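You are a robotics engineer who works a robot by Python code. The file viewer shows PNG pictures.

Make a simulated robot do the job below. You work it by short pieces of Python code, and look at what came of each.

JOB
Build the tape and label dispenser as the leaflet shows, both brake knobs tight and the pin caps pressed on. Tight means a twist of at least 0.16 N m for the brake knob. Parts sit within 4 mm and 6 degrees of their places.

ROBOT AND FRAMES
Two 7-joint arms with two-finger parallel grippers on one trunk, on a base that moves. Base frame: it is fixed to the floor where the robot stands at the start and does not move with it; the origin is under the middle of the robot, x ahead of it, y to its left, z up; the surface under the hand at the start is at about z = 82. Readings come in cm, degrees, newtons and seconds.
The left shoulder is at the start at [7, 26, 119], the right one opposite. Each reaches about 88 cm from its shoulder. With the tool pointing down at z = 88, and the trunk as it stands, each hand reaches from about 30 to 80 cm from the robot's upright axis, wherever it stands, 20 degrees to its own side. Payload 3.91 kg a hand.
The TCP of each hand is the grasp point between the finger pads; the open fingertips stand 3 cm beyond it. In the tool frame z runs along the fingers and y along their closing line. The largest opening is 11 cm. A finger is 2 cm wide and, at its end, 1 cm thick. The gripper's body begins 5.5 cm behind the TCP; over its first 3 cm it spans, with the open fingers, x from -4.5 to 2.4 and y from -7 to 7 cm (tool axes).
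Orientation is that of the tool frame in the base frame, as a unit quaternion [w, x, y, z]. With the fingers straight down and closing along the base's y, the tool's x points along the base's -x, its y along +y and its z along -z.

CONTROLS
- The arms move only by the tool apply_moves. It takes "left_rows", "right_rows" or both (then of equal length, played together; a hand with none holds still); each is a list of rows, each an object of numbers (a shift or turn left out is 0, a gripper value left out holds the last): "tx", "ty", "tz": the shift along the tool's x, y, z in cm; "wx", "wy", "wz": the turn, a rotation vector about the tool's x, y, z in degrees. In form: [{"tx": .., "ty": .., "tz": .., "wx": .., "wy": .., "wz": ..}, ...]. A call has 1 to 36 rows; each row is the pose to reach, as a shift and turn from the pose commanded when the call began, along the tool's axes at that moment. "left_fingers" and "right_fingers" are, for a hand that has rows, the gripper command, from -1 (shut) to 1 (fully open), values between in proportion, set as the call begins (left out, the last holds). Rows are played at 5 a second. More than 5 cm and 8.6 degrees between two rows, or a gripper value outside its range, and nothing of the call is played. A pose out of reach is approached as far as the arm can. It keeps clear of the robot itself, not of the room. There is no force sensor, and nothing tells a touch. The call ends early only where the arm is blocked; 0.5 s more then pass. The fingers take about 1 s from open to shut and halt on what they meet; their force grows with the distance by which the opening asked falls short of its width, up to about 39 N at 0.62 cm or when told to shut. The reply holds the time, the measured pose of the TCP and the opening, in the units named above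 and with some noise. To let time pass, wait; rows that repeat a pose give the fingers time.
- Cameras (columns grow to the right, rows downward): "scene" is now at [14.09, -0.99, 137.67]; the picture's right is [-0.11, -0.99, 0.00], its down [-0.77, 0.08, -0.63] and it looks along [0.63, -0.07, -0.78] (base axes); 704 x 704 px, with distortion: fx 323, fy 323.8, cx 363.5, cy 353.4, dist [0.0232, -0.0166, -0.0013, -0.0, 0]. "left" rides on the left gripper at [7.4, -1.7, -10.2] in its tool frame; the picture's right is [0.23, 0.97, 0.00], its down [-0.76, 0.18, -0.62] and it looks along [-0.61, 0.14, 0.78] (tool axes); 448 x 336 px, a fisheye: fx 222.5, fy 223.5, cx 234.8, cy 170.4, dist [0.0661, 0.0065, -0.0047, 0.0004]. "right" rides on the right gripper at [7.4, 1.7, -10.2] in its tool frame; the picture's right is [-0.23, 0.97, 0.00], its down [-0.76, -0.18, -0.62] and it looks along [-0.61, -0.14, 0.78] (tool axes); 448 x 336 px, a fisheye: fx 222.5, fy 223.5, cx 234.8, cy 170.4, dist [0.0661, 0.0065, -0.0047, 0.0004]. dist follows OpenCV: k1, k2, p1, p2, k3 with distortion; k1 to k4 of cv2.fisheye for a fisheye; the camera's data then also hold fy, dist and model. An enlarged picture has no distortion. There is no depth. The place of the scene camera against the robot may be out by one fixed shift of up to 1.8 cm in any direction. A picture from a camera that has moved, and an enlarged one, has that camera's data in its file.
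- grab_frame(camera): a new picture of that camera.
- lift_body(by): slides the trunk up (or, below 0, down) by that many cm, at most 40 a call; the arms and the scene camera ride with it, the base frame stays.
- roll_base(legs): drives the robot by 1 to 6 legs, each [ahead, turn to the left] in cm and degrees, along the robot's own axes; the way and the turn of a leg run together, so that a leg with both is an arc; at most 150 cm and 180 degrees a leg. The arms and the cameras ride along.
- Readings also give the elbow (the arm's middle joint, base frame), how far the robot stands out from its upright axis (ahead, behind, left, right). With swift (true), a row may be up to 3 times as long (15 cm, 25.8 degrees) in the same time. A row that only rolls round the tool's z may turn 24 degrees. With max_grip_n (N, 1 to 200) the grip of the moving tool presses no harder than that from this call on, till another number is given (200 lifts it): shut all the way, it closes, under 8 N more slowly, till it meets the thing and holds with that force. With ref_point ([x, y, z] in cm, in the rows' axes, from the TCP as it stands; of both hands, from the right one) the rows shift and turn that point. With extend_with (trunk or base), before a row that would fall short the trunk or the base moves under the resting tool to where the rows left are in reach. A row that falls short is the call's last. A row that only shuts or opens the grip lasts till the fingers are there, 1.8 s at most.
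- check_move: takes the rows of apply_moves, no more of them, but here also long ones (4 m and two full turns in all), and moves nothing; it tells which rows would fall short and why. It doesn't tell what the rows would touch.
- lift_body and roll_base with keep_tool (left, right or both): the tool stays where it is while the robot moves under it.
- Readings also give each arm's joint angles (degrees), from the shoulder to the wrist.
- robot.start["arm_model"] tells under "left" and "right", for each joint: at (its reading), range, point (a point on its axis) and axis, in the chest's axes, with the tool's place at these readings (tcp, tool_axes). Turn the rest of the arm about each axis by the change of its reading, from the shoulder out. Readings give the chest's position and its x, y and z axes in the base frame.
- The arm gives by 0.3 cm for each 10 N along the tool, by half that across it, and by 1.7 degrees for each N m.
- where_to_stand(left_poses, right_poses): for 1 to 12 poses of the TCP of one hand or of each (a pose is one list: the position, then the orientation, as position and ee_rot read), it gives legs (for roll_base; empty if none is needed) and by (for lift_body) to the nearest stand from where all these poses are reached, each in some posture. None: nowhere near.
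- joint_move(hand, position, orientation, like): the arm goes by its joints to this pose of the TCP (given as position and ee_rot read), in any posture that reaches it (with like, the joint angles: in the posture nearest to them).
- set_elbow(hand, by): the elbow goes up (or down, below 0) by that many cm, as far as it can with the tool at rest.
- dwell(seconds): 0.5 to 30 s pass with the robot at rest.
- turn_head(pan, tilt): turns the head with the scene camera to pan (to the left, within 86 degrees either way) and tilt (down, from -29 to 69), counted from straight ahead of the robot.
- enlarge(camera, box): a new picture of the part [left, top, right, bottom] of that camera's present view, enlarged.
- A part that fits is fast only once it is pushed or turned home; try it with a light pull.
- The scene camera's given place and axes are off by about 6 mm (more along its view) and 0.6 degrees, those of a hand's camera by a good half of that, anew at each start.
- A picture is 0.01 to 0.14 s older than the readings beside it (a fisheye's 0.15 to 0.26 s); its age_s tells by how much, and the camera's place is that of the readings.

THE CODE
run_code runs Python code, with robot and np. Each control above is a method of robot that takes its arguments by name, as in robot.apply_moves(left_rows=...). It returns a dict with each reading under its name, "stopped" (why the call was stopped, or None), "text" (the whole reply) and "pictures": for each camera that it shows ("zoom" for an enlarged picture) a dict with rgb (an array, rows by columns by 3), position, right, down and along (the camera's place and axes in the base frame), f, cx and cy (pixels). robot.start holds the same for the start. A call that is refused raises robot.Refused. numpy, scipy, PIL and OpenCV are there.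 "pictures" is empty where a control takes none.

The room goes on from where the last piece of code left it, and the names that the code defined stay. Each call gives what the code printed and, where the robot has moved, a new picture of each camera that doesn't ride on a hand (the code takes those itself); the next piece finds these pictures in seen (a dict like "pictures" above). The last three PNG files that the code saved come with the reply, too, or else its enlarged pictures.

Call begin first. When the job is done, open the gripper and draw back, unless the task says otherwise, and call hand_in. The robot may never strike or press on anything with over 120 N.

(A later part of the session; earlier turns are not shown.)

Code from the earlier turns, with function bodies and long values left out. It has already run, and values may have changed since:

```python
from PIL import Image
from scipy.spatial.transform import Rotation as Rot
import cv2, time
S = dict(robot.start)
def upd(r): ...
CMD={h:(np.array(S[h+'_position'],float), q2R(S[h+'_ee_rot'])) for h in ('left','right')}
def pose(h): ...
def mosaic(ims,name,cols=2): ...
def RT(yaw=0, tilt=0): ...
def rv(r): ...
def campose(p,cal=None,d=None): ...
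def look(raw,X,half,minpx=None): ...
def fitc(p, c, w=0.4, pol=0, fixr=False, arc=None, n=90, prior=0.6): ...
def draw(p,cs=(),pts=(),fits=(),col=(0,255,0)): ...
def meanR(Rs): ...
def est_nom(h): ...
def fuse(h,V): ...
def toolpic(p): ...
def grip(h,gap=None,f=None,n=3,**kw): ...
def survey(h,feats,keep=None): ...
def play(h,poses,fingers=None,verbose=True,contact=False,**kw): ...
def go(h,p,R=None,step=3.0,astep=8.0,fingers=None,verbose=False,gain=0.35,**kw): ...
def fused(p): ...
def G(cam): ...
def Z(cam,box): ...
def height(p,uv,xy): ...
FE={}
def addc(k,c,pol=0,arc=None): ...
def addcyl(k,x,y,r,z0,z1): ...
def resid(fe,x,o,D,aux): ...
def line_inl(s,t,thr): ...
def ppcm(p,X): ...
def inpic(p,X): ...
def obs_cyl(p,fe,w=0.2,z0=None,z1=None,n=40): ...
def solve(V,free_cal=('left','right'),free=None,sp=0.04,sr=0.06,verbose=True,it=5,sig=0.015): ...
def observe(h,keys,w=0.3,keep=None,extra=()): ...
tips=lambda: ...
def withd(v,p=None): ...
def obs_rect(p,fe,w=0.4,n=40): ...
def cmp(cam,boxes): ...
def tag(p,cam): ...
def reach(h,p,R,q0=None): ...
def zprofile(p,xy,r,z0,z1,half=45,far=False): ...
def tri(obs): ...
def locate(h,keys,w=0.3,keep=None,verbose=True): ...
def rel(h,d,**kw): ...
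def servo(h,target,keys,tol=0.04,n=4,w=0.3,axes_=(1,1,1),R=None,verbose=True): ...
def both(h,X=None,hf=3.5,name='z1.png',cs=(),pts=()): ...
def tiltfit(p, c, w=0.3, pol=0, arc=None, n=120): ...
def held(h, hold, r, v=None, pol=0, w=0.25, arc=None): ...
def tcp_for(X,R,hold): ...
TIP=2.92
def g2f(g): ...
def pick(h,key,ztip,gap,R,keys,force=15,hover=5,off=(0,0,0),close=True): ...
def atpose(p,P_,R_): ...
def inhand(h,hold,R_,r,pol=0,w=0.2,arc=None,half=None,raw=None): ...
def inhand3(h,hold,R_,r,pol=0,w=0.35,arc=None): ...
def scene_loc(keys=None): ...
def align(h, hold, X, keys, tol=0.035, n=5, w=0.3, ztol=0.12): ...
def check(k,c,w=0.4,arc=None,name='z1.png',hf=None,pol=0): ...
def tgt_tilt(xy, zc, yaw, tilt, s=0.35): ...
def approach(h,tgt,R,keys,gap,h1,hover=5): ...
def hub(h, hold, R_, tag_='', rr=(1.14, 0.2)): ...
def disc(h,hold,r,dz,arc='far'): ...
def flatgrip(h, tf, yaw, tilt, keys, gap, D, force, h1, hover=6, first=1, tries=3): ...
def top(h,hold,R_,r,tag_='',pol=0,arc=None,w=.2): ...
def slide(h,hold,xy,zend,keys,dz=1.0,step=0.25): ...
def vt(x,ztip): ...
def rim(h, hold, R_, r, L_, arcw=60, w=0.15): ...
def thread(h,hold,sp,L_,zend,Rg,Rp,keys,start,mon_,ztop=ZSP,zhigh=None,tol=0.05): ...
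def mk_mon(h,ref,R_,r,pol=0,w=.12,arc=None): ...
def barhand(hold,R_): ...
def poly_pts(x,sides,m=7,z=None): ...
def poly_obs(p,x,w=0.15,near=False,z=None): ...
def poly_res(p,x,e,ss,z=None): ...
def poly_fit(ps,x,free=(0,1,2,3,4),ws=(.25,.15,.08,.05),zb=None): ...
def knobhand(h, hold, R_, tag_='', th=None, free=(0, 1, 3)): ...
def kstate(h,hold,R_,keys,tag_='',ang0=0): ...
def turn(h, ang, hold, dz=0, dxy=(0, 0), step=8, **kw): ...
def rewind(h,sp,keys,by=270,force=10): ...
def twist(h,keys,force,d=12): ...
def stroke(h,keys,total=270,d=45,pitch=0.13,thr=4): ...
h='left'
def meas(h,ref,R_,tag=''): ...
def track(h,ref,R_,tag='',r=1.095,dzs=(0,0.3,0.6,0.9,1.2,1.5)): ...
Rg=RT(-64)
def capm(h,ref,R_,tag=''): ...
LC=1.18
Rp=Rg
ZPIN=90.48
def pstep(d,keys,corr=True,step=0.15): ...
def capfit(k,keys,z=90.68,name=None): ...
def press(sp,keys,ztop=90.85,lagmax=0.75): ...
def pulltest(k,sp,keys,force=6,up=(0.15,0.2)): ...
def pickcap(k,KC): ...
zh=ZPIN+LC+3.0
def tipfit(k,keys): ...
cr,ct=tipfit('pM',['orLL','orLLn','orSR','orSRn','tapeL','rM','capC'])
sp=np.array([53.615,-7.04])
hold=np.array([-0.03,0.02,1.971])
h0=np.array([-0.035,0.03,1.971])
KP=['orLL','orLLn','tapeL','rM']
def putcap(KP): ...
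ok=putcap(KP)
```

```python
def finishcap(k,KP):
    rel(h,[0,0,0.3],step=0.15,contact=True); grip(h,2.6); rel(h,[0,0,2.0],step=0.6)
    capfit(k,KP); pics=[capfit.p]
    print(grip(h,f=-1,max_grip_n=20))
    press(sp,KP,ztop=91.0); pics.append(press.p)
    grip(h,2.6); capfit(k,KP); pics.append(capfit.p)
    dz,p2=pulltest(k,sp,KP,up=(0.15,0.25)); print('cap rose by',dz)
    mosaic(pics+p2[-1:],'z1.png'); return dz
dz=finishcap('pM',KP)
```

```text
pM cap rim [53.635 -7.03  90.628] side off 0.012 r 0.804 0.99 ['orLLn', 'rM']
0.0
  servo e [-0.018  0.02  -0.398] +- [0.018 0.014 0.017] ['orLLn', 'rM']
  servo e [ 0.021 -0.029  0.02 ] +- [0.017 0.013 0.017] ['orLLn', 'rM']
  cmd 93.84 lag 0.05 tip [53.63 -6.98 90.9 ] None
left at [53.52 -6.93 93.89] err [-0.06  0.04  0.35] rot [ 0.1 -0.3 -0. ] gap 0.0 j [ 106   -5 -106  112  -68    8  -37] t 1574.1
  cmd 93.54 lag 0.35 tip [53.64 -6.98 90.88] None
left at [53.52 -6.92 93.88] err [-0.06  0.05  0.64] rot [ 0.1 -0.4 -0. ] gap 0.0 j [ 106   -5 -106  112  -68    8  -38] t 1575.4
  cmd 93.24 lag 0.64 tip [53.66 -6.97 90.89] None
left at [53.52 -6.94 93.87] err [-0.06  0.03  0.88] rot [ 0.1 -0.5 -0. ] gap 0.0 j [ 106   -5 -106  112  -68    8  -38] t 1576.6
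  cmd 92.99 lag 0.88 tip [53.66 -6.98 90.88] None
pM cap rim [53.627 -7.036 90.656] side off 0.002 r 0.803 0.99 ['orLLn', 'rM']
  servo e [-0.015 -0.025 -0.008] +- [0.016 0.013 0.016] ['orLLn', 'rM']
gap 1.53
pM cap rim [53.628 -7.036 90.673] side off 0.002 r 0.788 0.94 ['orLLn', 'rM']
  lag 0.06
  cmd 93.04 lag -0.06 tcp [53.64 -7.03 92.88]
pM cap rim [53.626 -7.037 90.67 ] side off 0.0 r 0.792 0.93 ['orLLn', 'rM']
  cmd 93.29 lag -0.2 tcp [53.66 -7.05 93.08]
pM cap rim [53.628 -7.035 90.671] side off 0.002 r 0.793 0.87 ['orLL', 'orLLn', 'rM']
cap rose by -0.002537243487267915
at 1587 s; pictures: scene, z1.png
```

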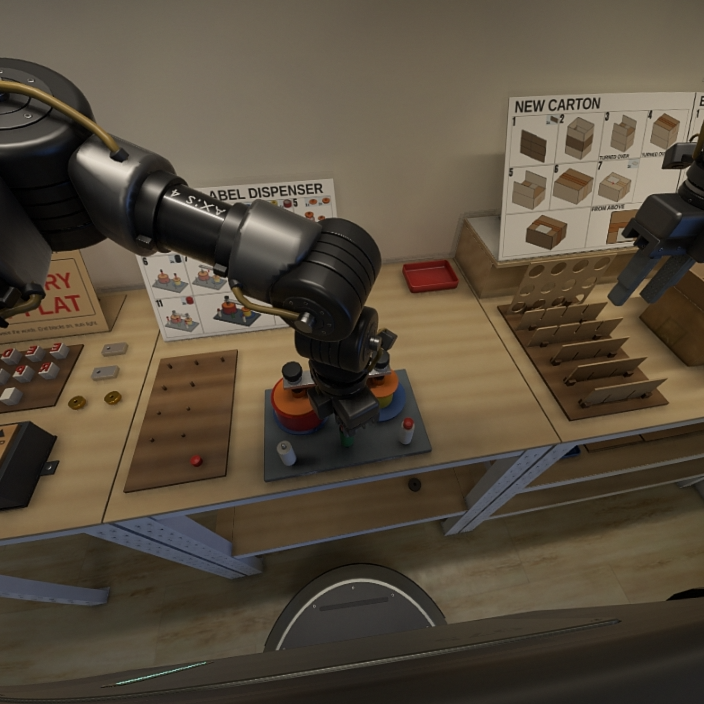

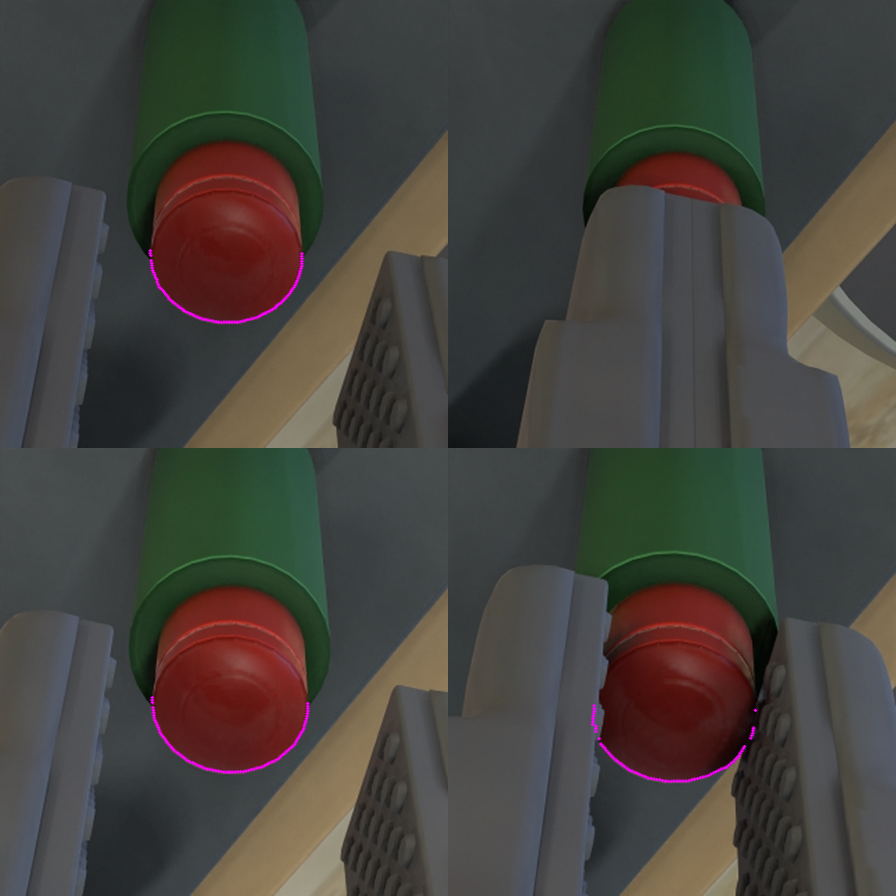

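```python
grip(h,2.6); rel(h,[0,0,1.5],step=0.6); capfit('pM',KP)
rel(h,[0,0,2.5],step=1.0)
go(h,[53,17,97],Rg,step=2.5)
h0,ok=pickcap('capC',['capC']); print(ok)
both(h,hf=2.5)
```

```text
pM cap rim [53.63  -7.034 90.646] side off 0.005 r 0.804 1.0 ['orLLn', 'rM']
  servo e [-0.108  0.071 -0.067] +- [0.021 0.024 0.039] ['capC']
  servo e [ 0.063 -0.056  0.047] +- [0.021 0.024 0.039] ['capC']
  servo e [-0.003 -0.029 -0.005] +- [0.021 0.024 0.036] ['capC']
[53.47739111 18.7275043  86.02482517] [0.02572344 0.01962815 1.94033716]
gap 1.51
before [0.006 0.019 1.94 ] r 0.786 0.76 gap 1.51 t 1602.7
lift [0.005 0.02  1.94 ] r 0.785 0.73 gap 1.51 t 1604.1
rim [0.046 0.008 1.94 ] 0.91
lift [-0.011  0.038  1.94 ] r 0.768 0.71 gap 1.51 t 1605.8
rim [0.047 0.009 1.94 ] 0.91
True
at 1606 s; pictures: scene, z1.png
```

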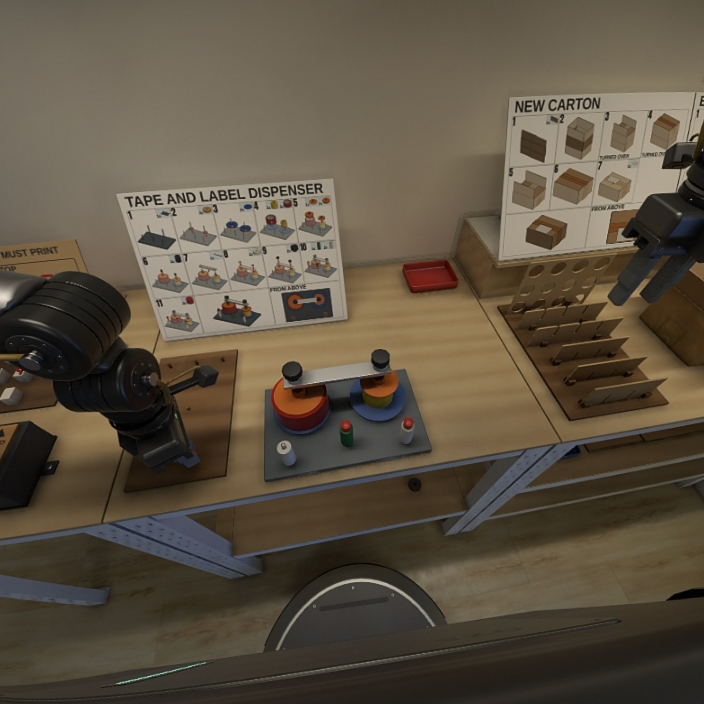

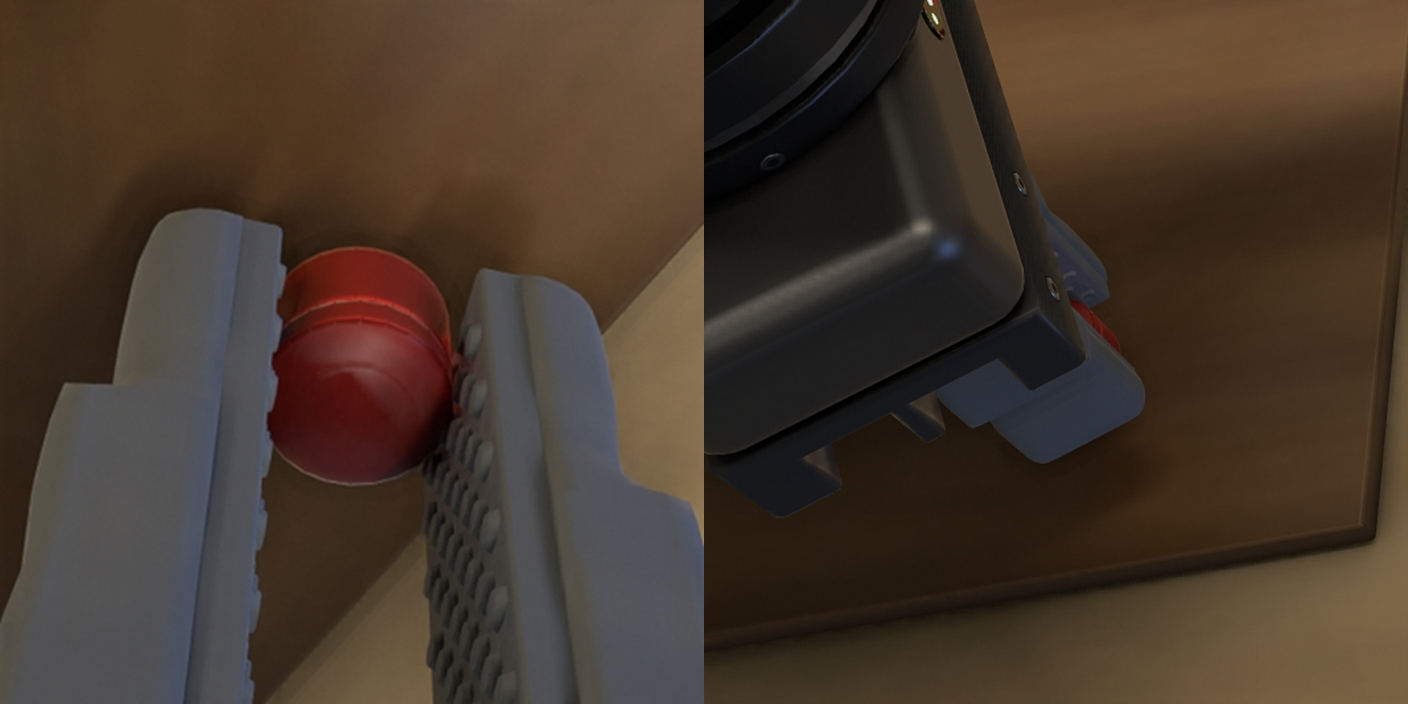

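```python
h0=np.array([0.01,0.025,1.94]); hold=np.array([0.02,0.015,1.94]); zh=ZPIN+LC+3.0
sp=FE['pL']['x'][:2].copy(); ok=True
for xy,z in [([53,15],zh),(sp[:2],zh)]:
    r=go(h,tcp_for([*xy,z],Rg,hold),Rg,step=1.5); ha,hc,ok=capm(h,h0,Rg,'carry')
    if r['stopped'] or not ok: ok=False; break
print(ok,S['left_joint angles'])
addc('rL',[51.495,2.845,89.5,1.095],0,None)
cr,ct=tipfit('pL',['orLL','orLLn','tapeL','rL'])
mosaic([tipfit.p]+capm.pics,'z1.png')
```

```text
carry [0.019 0.028 1.94 ] r 0.773 0.77 gap 1.51 t 1608.0
rim [ 0.023 -0.013  1.94 ] 0.83
carry [0.018 0.023 1.94 ] r 0.778 0.79 gap 1.51 t 1610.6
rim [0.015 0.022 1.94 ] 0.97
True [110.0, 9.3, -104.8, 130.6, -68.7, 7.7, -33.8]
  loc [51.61   2.859 96.559] d [ 0.01  0.02 -0.06] +- [0.021 0.022 0.037] {'rL': 0.013}
pL [51.53688818  2.84481941  0.29675355] roller [51.499  2.84  89.5    1.106] 0.88 tip [51.558  2.859 90.48   0.173] 0.93
at 1611 s; pictures: scene, z1.png
```

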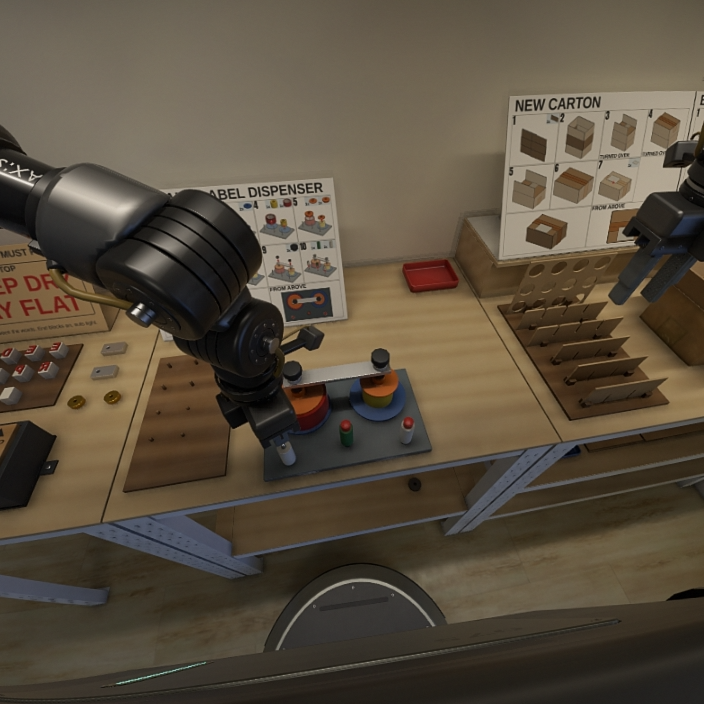

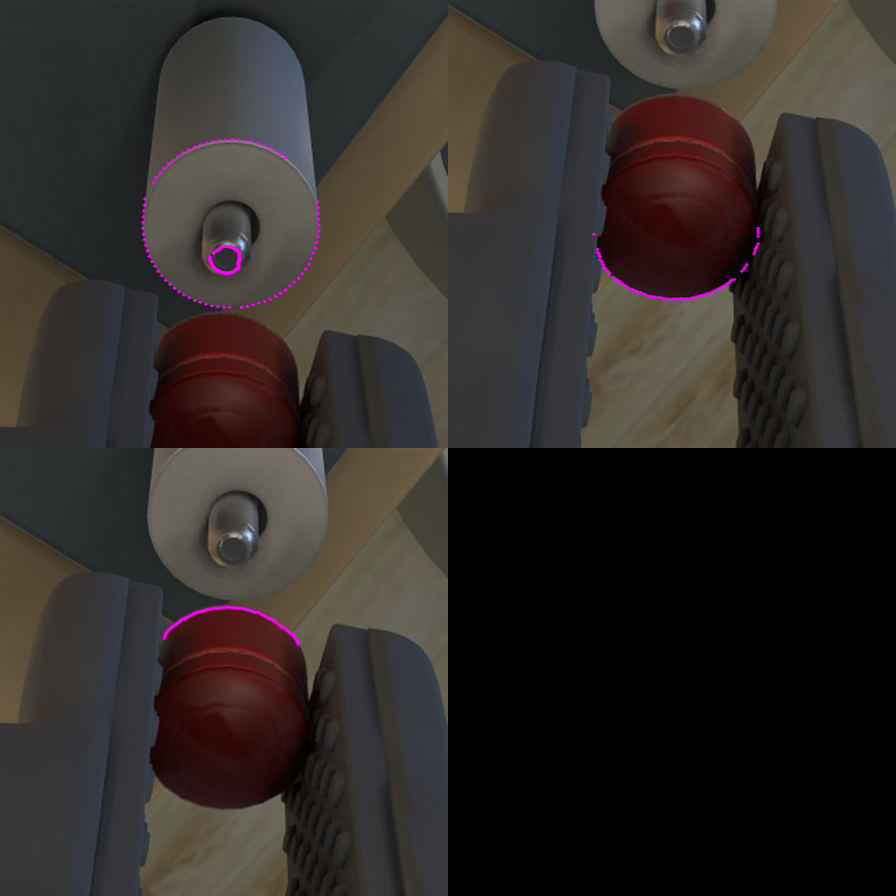

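```python
addc('rL',cr,0,'near'); sp=np.array([51.55,2.853]); hold=np.array([0.025,0.018,1.94]); h0=np.array([0.02,0.025,1.94])
KP=['orLL','orLLn','tapeL','rL']
ok=putcap(KP); print(ok)
both(h,np.array([sp[0],sp[1],90.2]),2.5)
```

```text
left at [51.52  2.92 93.88] err [-0.04  0.04 -0.02] rot [-0.1 -0.1 -0. ] gap 1.51 j [ 107    8 -108  130  -68    4  -34] t 1612.6
  align e [-0.042  0.041  0.046] +- [0.02  0.021 0.041] ['rL']
  align e [-0.048  0.036  0.035] +- [0.02  0.021 0.04 ] ['rL']
  align e [-0.008 -0.029 -0.047] +- [0.02  0.02  0.041] ['rL']
{'rL': 0.003} [ 0.06 -0.07 -0.05]
aligned [0.019 0.025 1.94 ] r 0.778 0.84 gap 1.51 t 1614.3
rim [0.047 0.01  1.94 ] 0.62
cmd z 93.44 read z 93.52 lag 0.08 vis rim [51.512  2.825 91.563] inhand [0.025 0.023 1.94 ] 0.73 gap 1.51 ['rL'] None
cmd z 93.14 read z 93.16 lag 0.02 vis rim [51.547  2.878 91.184] inhand [0.026 0.023 1.94 ] 0.72 gap 1.51 ['rL'] None
cmd z 92.89 read z 92.9 lag 0.01 vis rim [51.5    2.843 90.962] inhand [0.016 0.026 1.94 ] 0.79 gap 1.51 ['rL'] None
cmd z 92.64 read z 92.68 lag 0.04 vis rim [51.528  2.805 90.757] inhand [0.025 0.024 1.94 ] 0.72 gap 1.51 ['rL'] None
cmd z 92.44 read z 92.67 lag 0.23 vis rim [51.528  2.805 90.737] inhand [0.021 0.023 1.94 ] 0.78 gap 1.51 ['rL'] None
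left at [51.49  2.93 92.66] err [ 0.01 -0.02  0.37] rot [-0.  -0.1 -0. ] gap 1.51 j [ 105    8 -109  129  -68    2  -35] t 1622.1
cmd z 92.29 read z 92.66 lag 0.37 vis rim [51.532  2.798 90.74 ] inhand [0.017 0.024 1.94 ] 0.74 gap 1.51 ['rL'] None
True
at 1622 s; pictures: scene, z1.png
```

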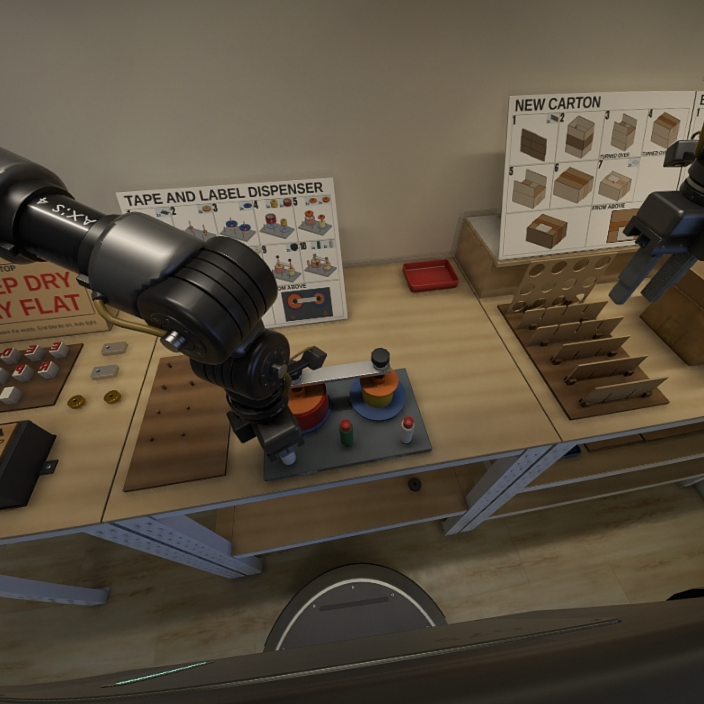

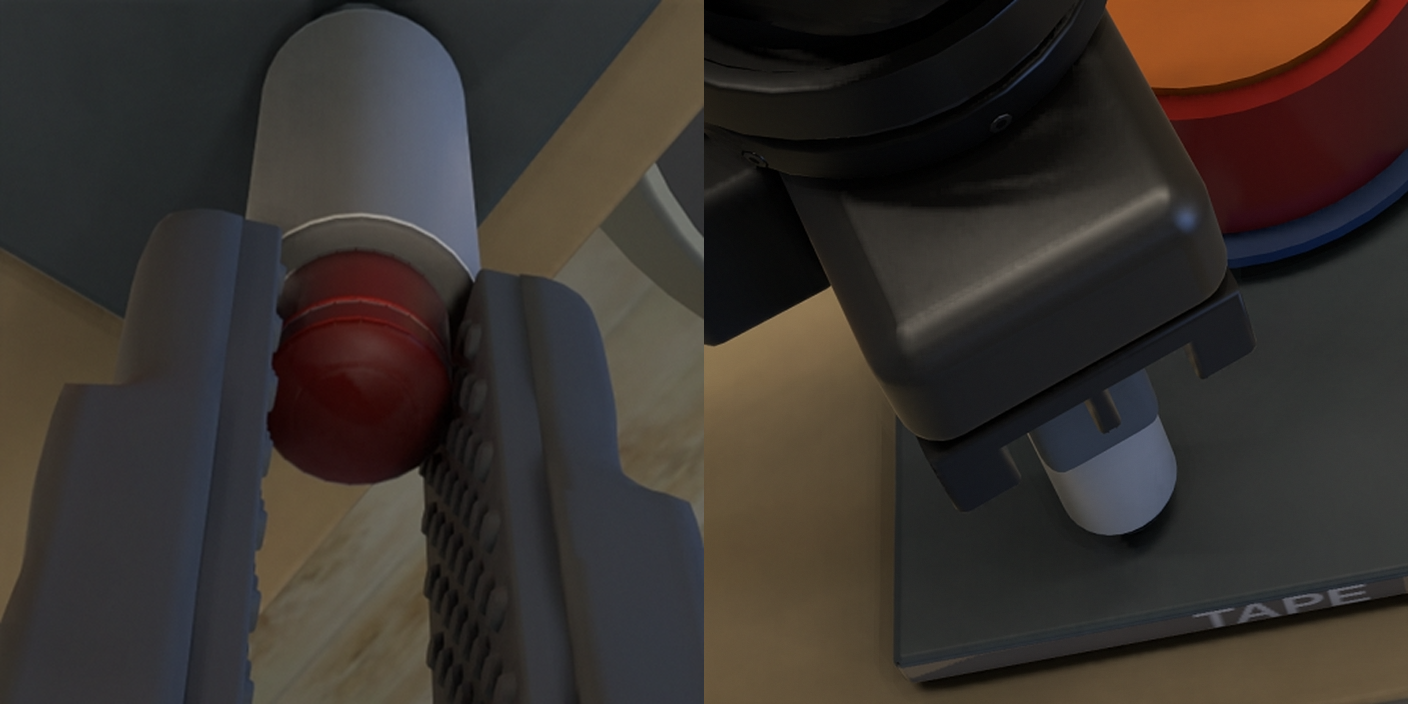

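```python
dz=finishcap('pL',KP)
```

```text
pL cap rim [51.574  2.874 90.697] side off 0.047 r 0.793 1.0 ['rL']
0.0
  servo e [ 0.073 -0.042 -0.288] +- [0.02  0.021 0.04 ] ['rL']
  servo e [-0.052  0.001 -0.105] +- [0.02  0.021 0.04 ] ['rL']
  servo e [ 0.032  0.01  -0.014] +- [0.02  0.021 0.04 ] ['rL']
  cmd 93.8 lag -0.06 tip [51.55  2.83 90.91] None
  cmd 93.5 lag 0.2 tip [51.53  2.82 90.88] None
left at [51.5   2.77 93.7 ] err [-0.   -0.14  0.5 ] rot [ 0.2 -0.2 -0. ] gap 0.0 j [ 107    8 -107  130  -68    3  -34] t 1634.2
  cmd 93.2 lag 0.5 tip [51.53  2.81 90.87] None
left at [51.49  2.77 93.69] err [-0.01 -0.14  0.74] rot [ 0.2 -0.3  0.2] gap 0.0 j [ 107    8 -107  130  -68    3  -34] t 1635.3
  cmd 92.95 lag 0.74 tip [51.52  2.81 90.86] None
left at [51.49  2.76 93.69] err [-0.01 -0.15  0.94] rot [ 0.2 -0.3  0.2] gap 0.0 j [ 107    8 -107  130  -68    3  -34] t 1636.3
  cmd 92.75 lag 0.94 tip [51.52  2.82 90.85] None
pL cap rim [51.565  2.866 90.712] side off 0.035 r 0.795 1.0 ['rL']
  servo e [0.048 0.002 0.066] +- [0.015 0.016 0.018] ['orLLn', 'rL']
  servo e [-0.077  0.076 -0.126] +- [0.019 0.021 0.039] ['rL']
  servo e [ 0.026 -0.062  0.058] +- [0.019 0.02  0.039] ['rL']
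gap 1.54
pL cap rim [51.568  2.869 90.728] side off 0.04 r 0.787 0.87 ['rL']
  lag 0.02
  cmd 92.94 lag -0.11 tcp [51.52  2.89 92.75]
pL cap rim [51.549  2.854 90.731] side off 0.015 r 0.783 0.84 ['rL']
  cmd 93.19 lag -0.18 tcp [51.53  2.92 92.97]
pL cap rim [51.558  2.861 90.671] side off 0.027 r 0.819 0.73 ['rL']
cap rose by -0.05741985255430393
at 1649 s; pictures: scene, z1.png
```

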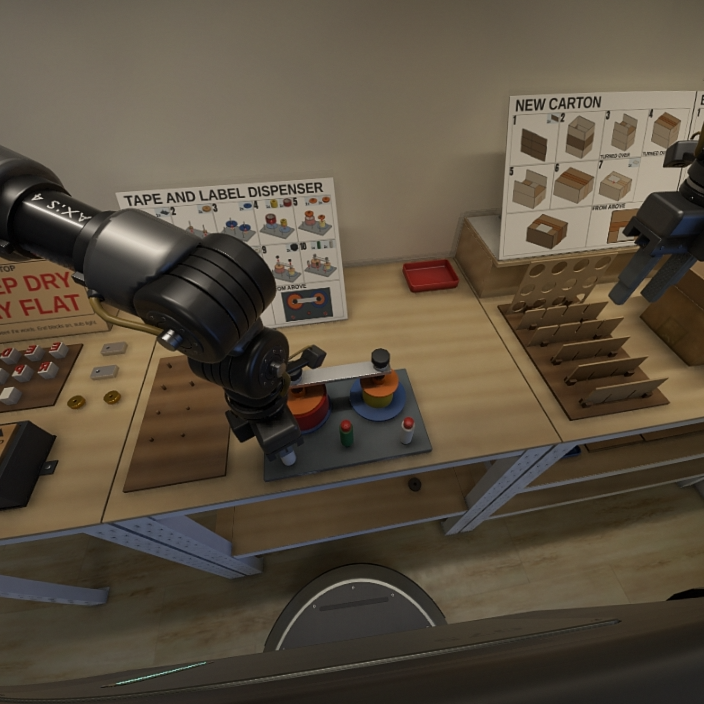

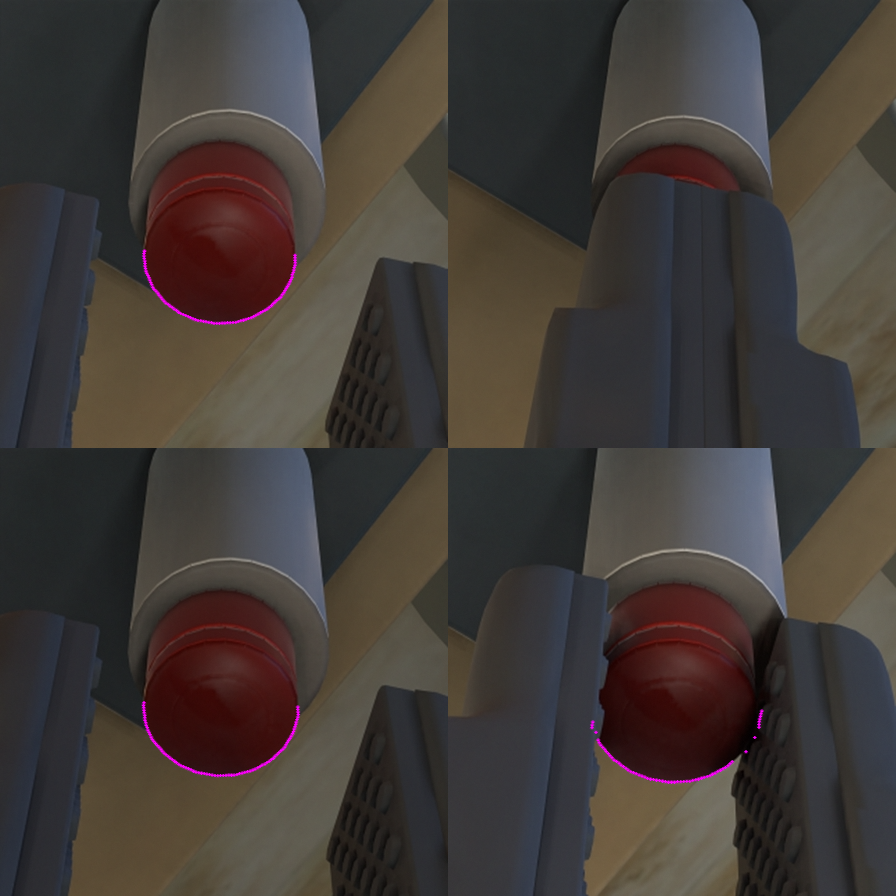

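```python
grip(h,2.8); rel(h,[0,0,1.5],step=0.6); capfit('pL',KP)
rel(h,[0,0,4.0],step=1.0)
go(h,[53,24,102],Rg,step=2.5,verbose=True)
SK=['orLL','orSR','orLLn','orSRn']
vs=scene_loc(SK); raw=withd(vs)
pics=[]
for k in ['pL','pM','pR']:
    x=FE[k]['x']; b=withd(vs,look(raw,[x[0],x[1],88.5],3.2)); o=campose(b)[0]; out=[]
    for z,r,arc in [(90.7,0.79,'far'),(89.5,1.095,'near')]:
        f=fitc(b,[x[0],x[1],z,r],0.2,0,arc=arc,fixr=True); d=f['c'][:3]-o; t=np.dot(x[:2]-o[:2],d[:2])/np.dot(d[:2],d[:2]); P=o+t*d
        out.append((P[2].round(2),np.linalg.norm(P[:2]-x[:2]).round(2),round(f['frac'],2)))
    print(k,out); pics.append(cv2.resize(b['rgb'],(560,560),interpolation=cv2.INTER_AREA))
Image.fromarray(np.hstack(pics)).save('z1.png')
a=look(raw,[57,-7,89],17); c=look(raw,[87,8,87.5],8)
mosaic([a['rgb'],c['rgb']],'z2.png')
```

```text
pL cap rim [51.568  2.869 90.709] side off 0.039 r 0.793 1.0 ['rL']
left at [ 53.02  24.03 101.87] err [ 0.02  0.03 -0.13] rot [ 0.1 -0.1  0.1] gap 2.87 j [ 126   45 -117  139  -72   16  -64] t 1656.8
pL [(np.float64(90.78), np.float64(0.04), np.float64(1.0)), (np.float64(89.37), np.float64(0.01), np.float64(1.0))]
pM [(np.float64(90.75), np.float64(0.01), np.float64(1.0)), (np.float64(89.52), np.float64(0.0), np.float64(0.91))]
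pR [(np.float64(90.82), np.float64(0.0), np.float64(1.0)), (np.float64(89.52), np.float64(0.04), np.float64(0.98))]
at 1657 s; pictures: scene, z1.png, z2.png
```

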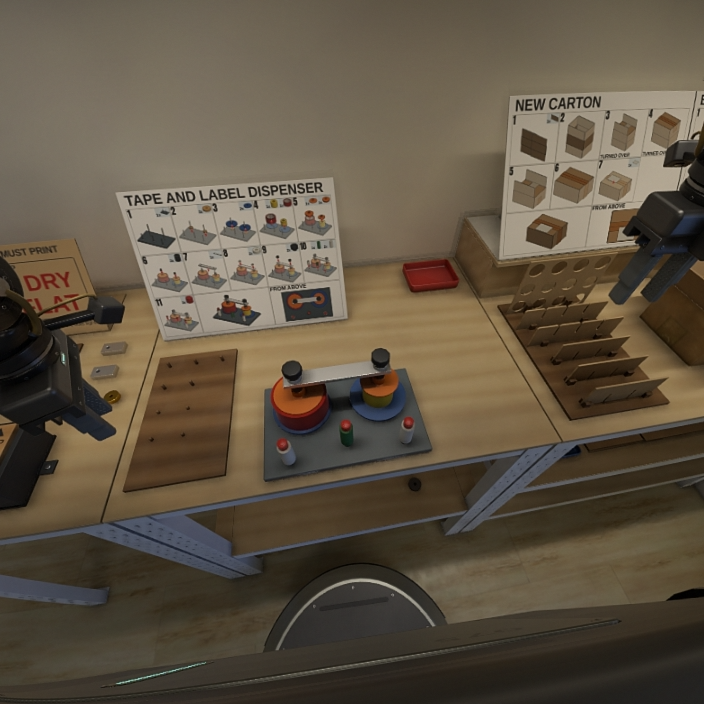

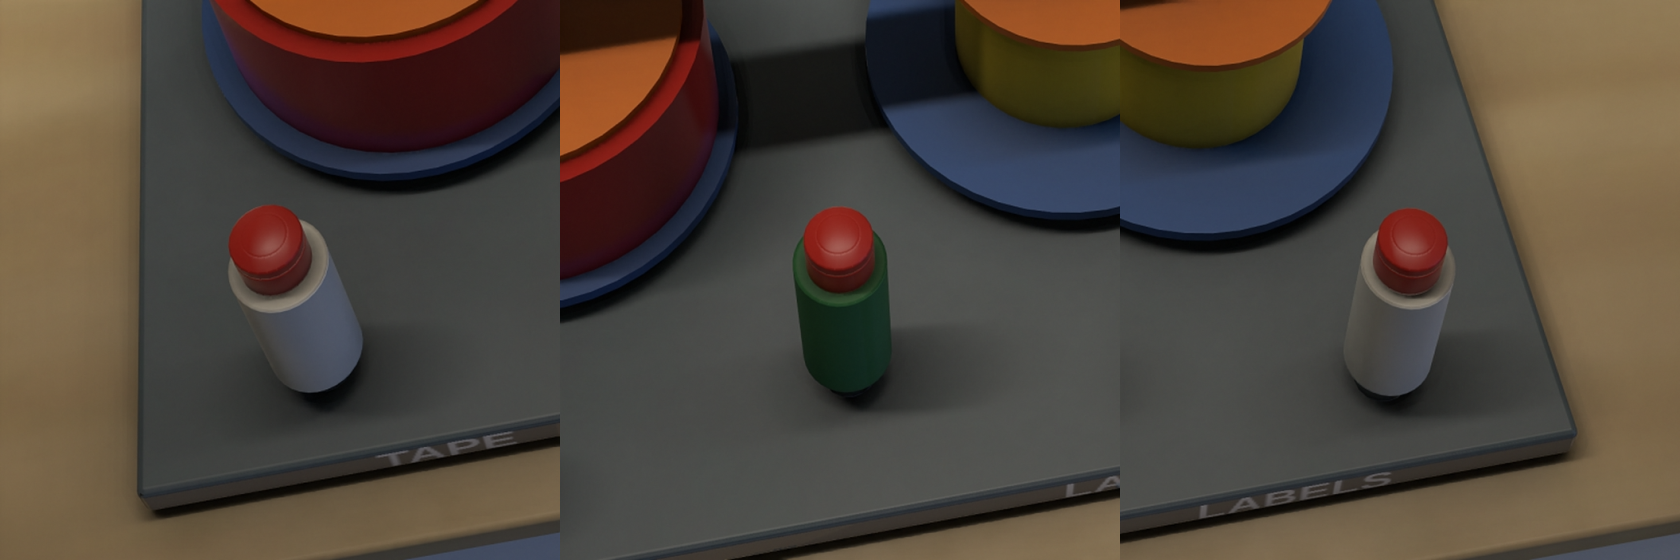

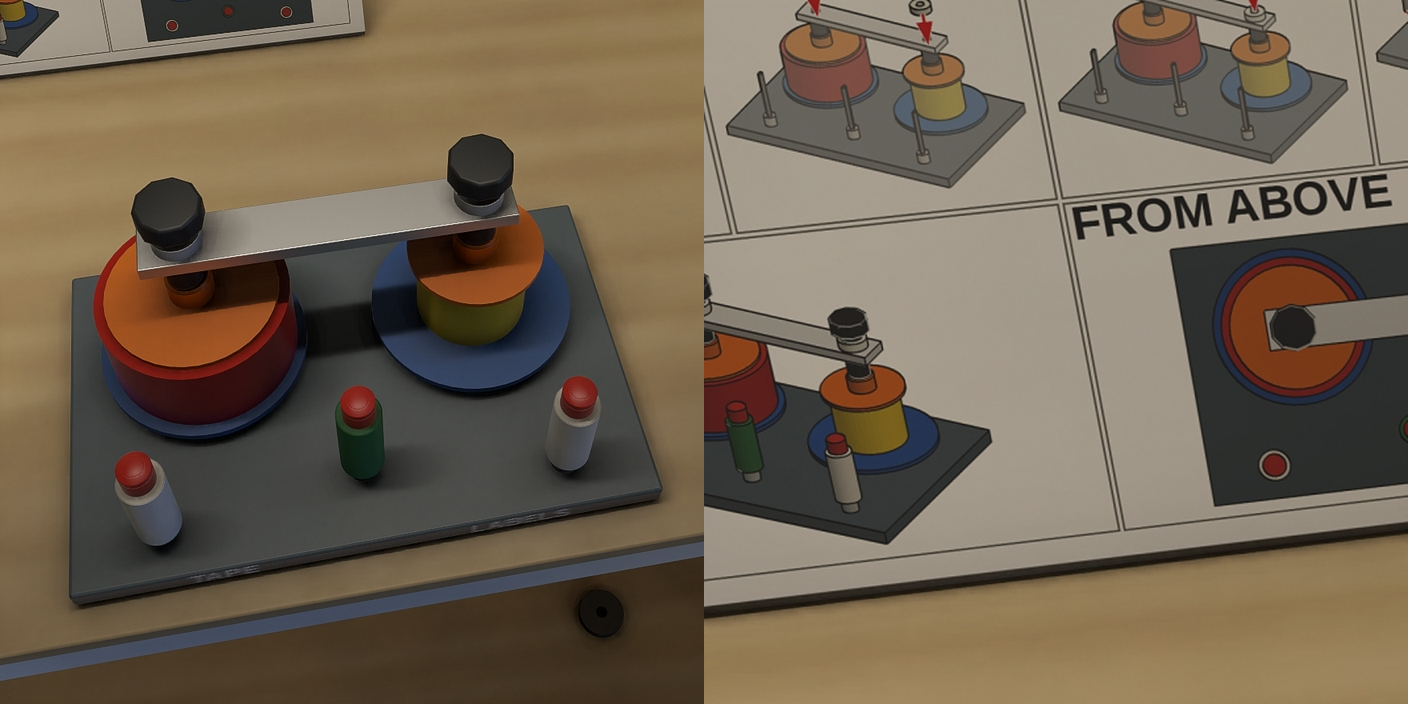

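```python
raw=G('scene')
a=Z('scene',[118,185,238,305]); b=Z('scene',[225,178,345,298])
mosaic([a['rgb'],b['rgb']],'z0.png')
c=Z('scene',[200,275,280,355]); d=Z('scene',[268,265,348,345])
mosaic([c['rgb'],d['rgb']],'z1.png')
e=Z('scene',[260,350,345,435]); f=Z('scene',[335,340,420,425])
mosaic([e['rgb'],f['rgb']],'z2.png')
```

```text
at 1657 s; pictures: z0.png, z1.png, z2.png
```

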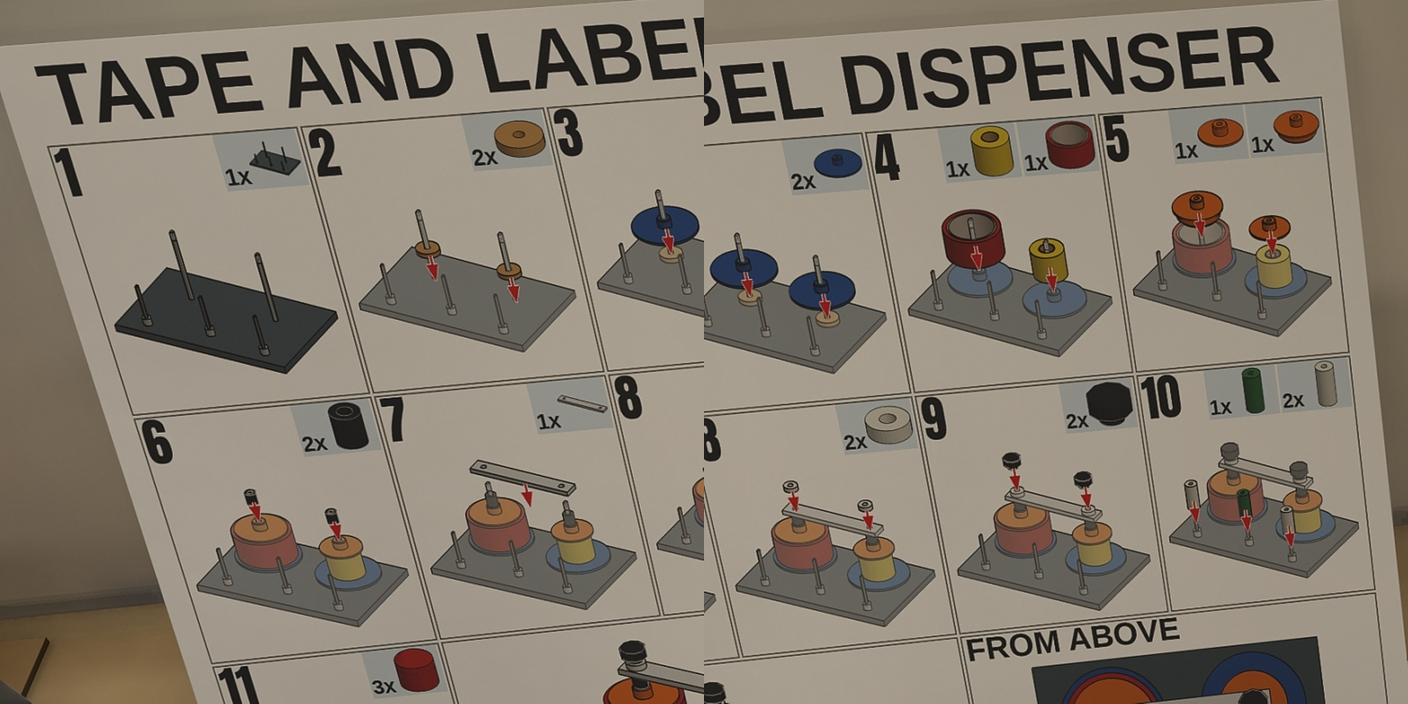

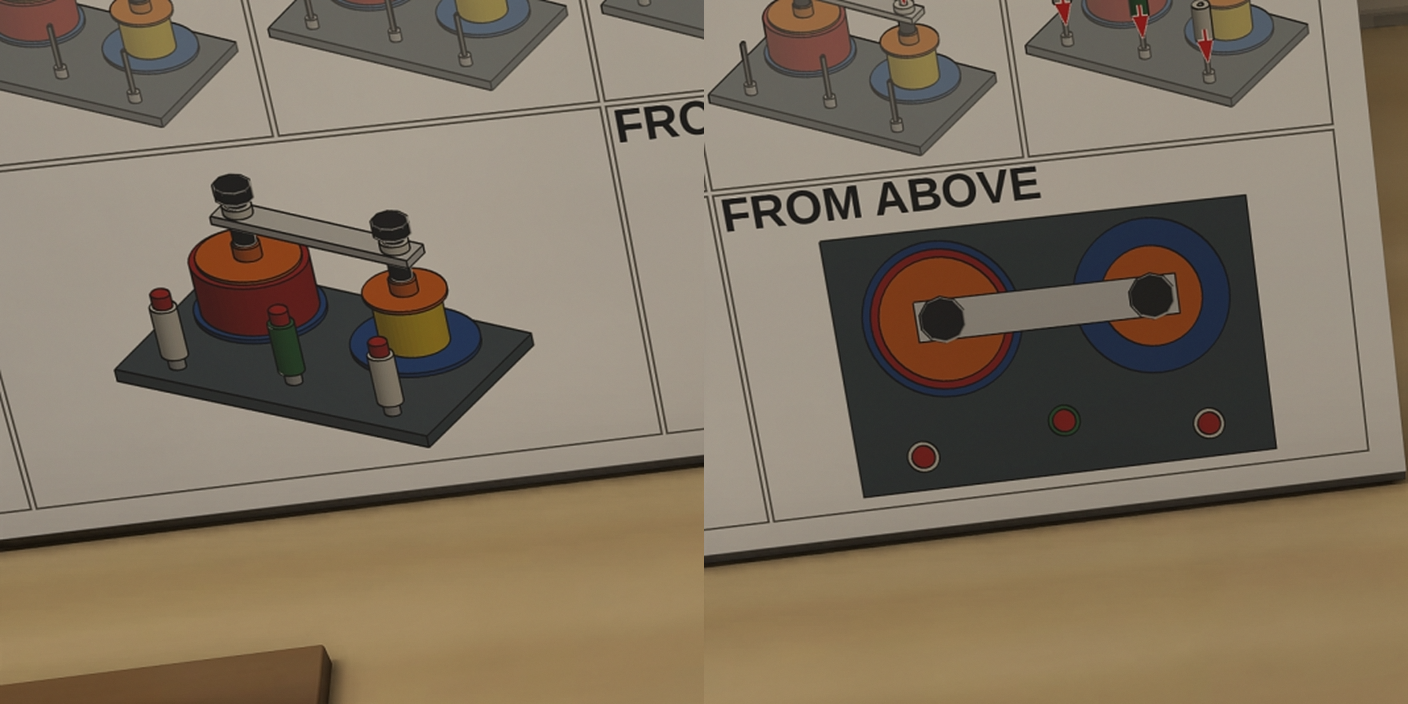

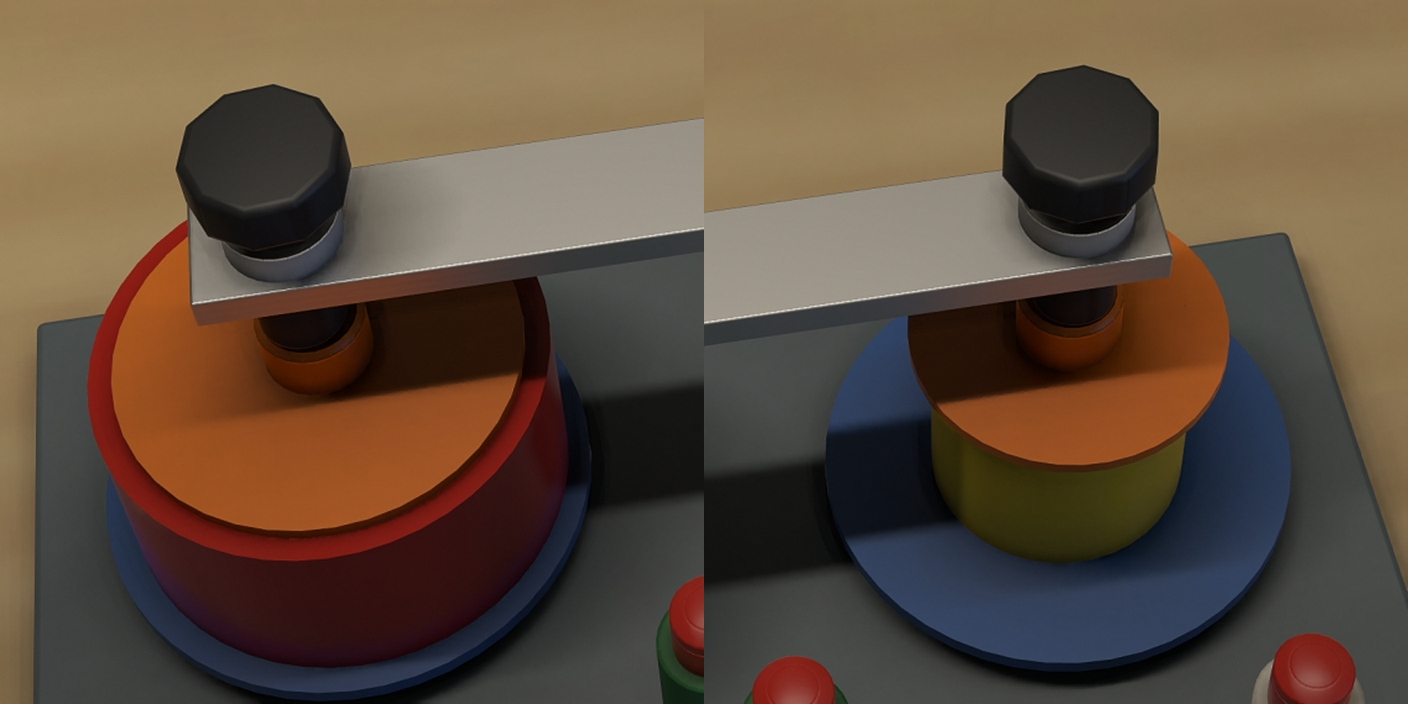

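```python
go('left',[52,30,108],RT(-64),step=2.5,verbose=True)
print(grip('left',f=1))
CMD['right']=pose('right'); print(grip('right',f=1))
upd(robot.dwell(seconds=2))
raw=G('scene'); a=look(raw,[57,-7,89],17)
first=robot.start['pictures']['scene']['rgb'] if robot.start.get('pictures') and 'scene' in robot.start['pictures'] else None
mosaic([a['rgb']]+([first] if first is not None else []),'z1.png')
print(pose('left')[0],pose('right')[0],S['left_finger_gap'],S['right_finger_gap'])
```

```text
left at [ 52.01  29.96 108.17] err [ 0.01 -0.04  0.17] rot [ 0.1 -0.1  0.1] gap 2.87 j [ 142   54 -123  137  -77   27  -77] t 1658.8
10.95
11.0
[ 52.05  29.96 108.21] [ 57.94 -45.97 111.99] 10.95 11.0
at 1665 s; pictures: scene, z1.png
```

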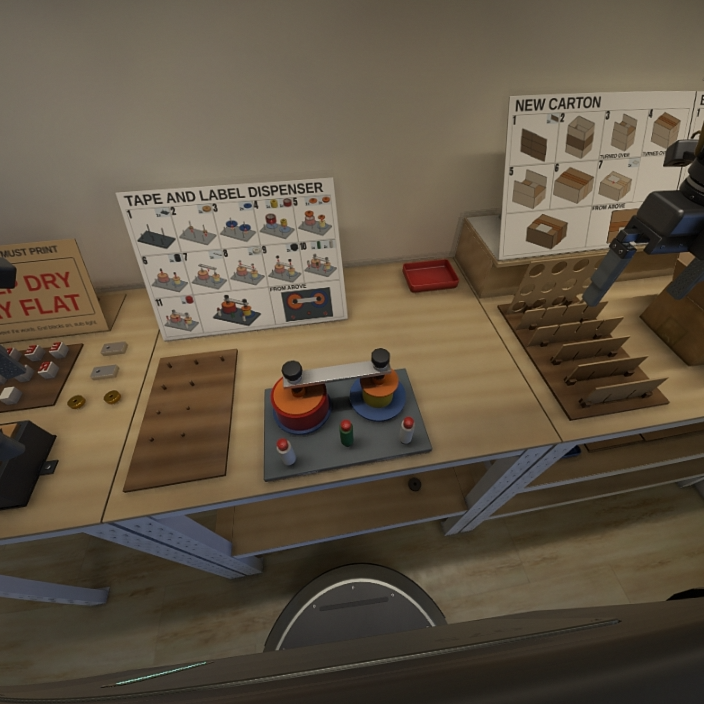

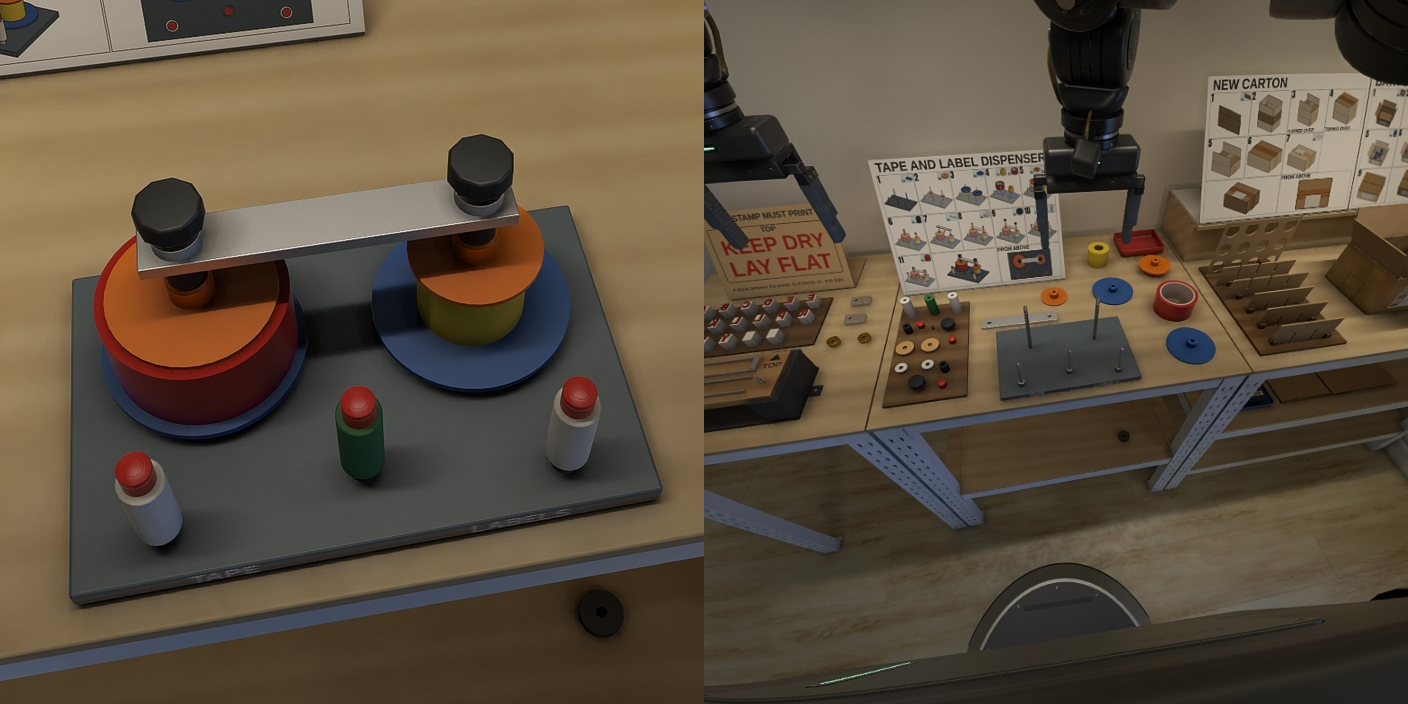

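Request:
hand_in()

```text
Handed in.
```

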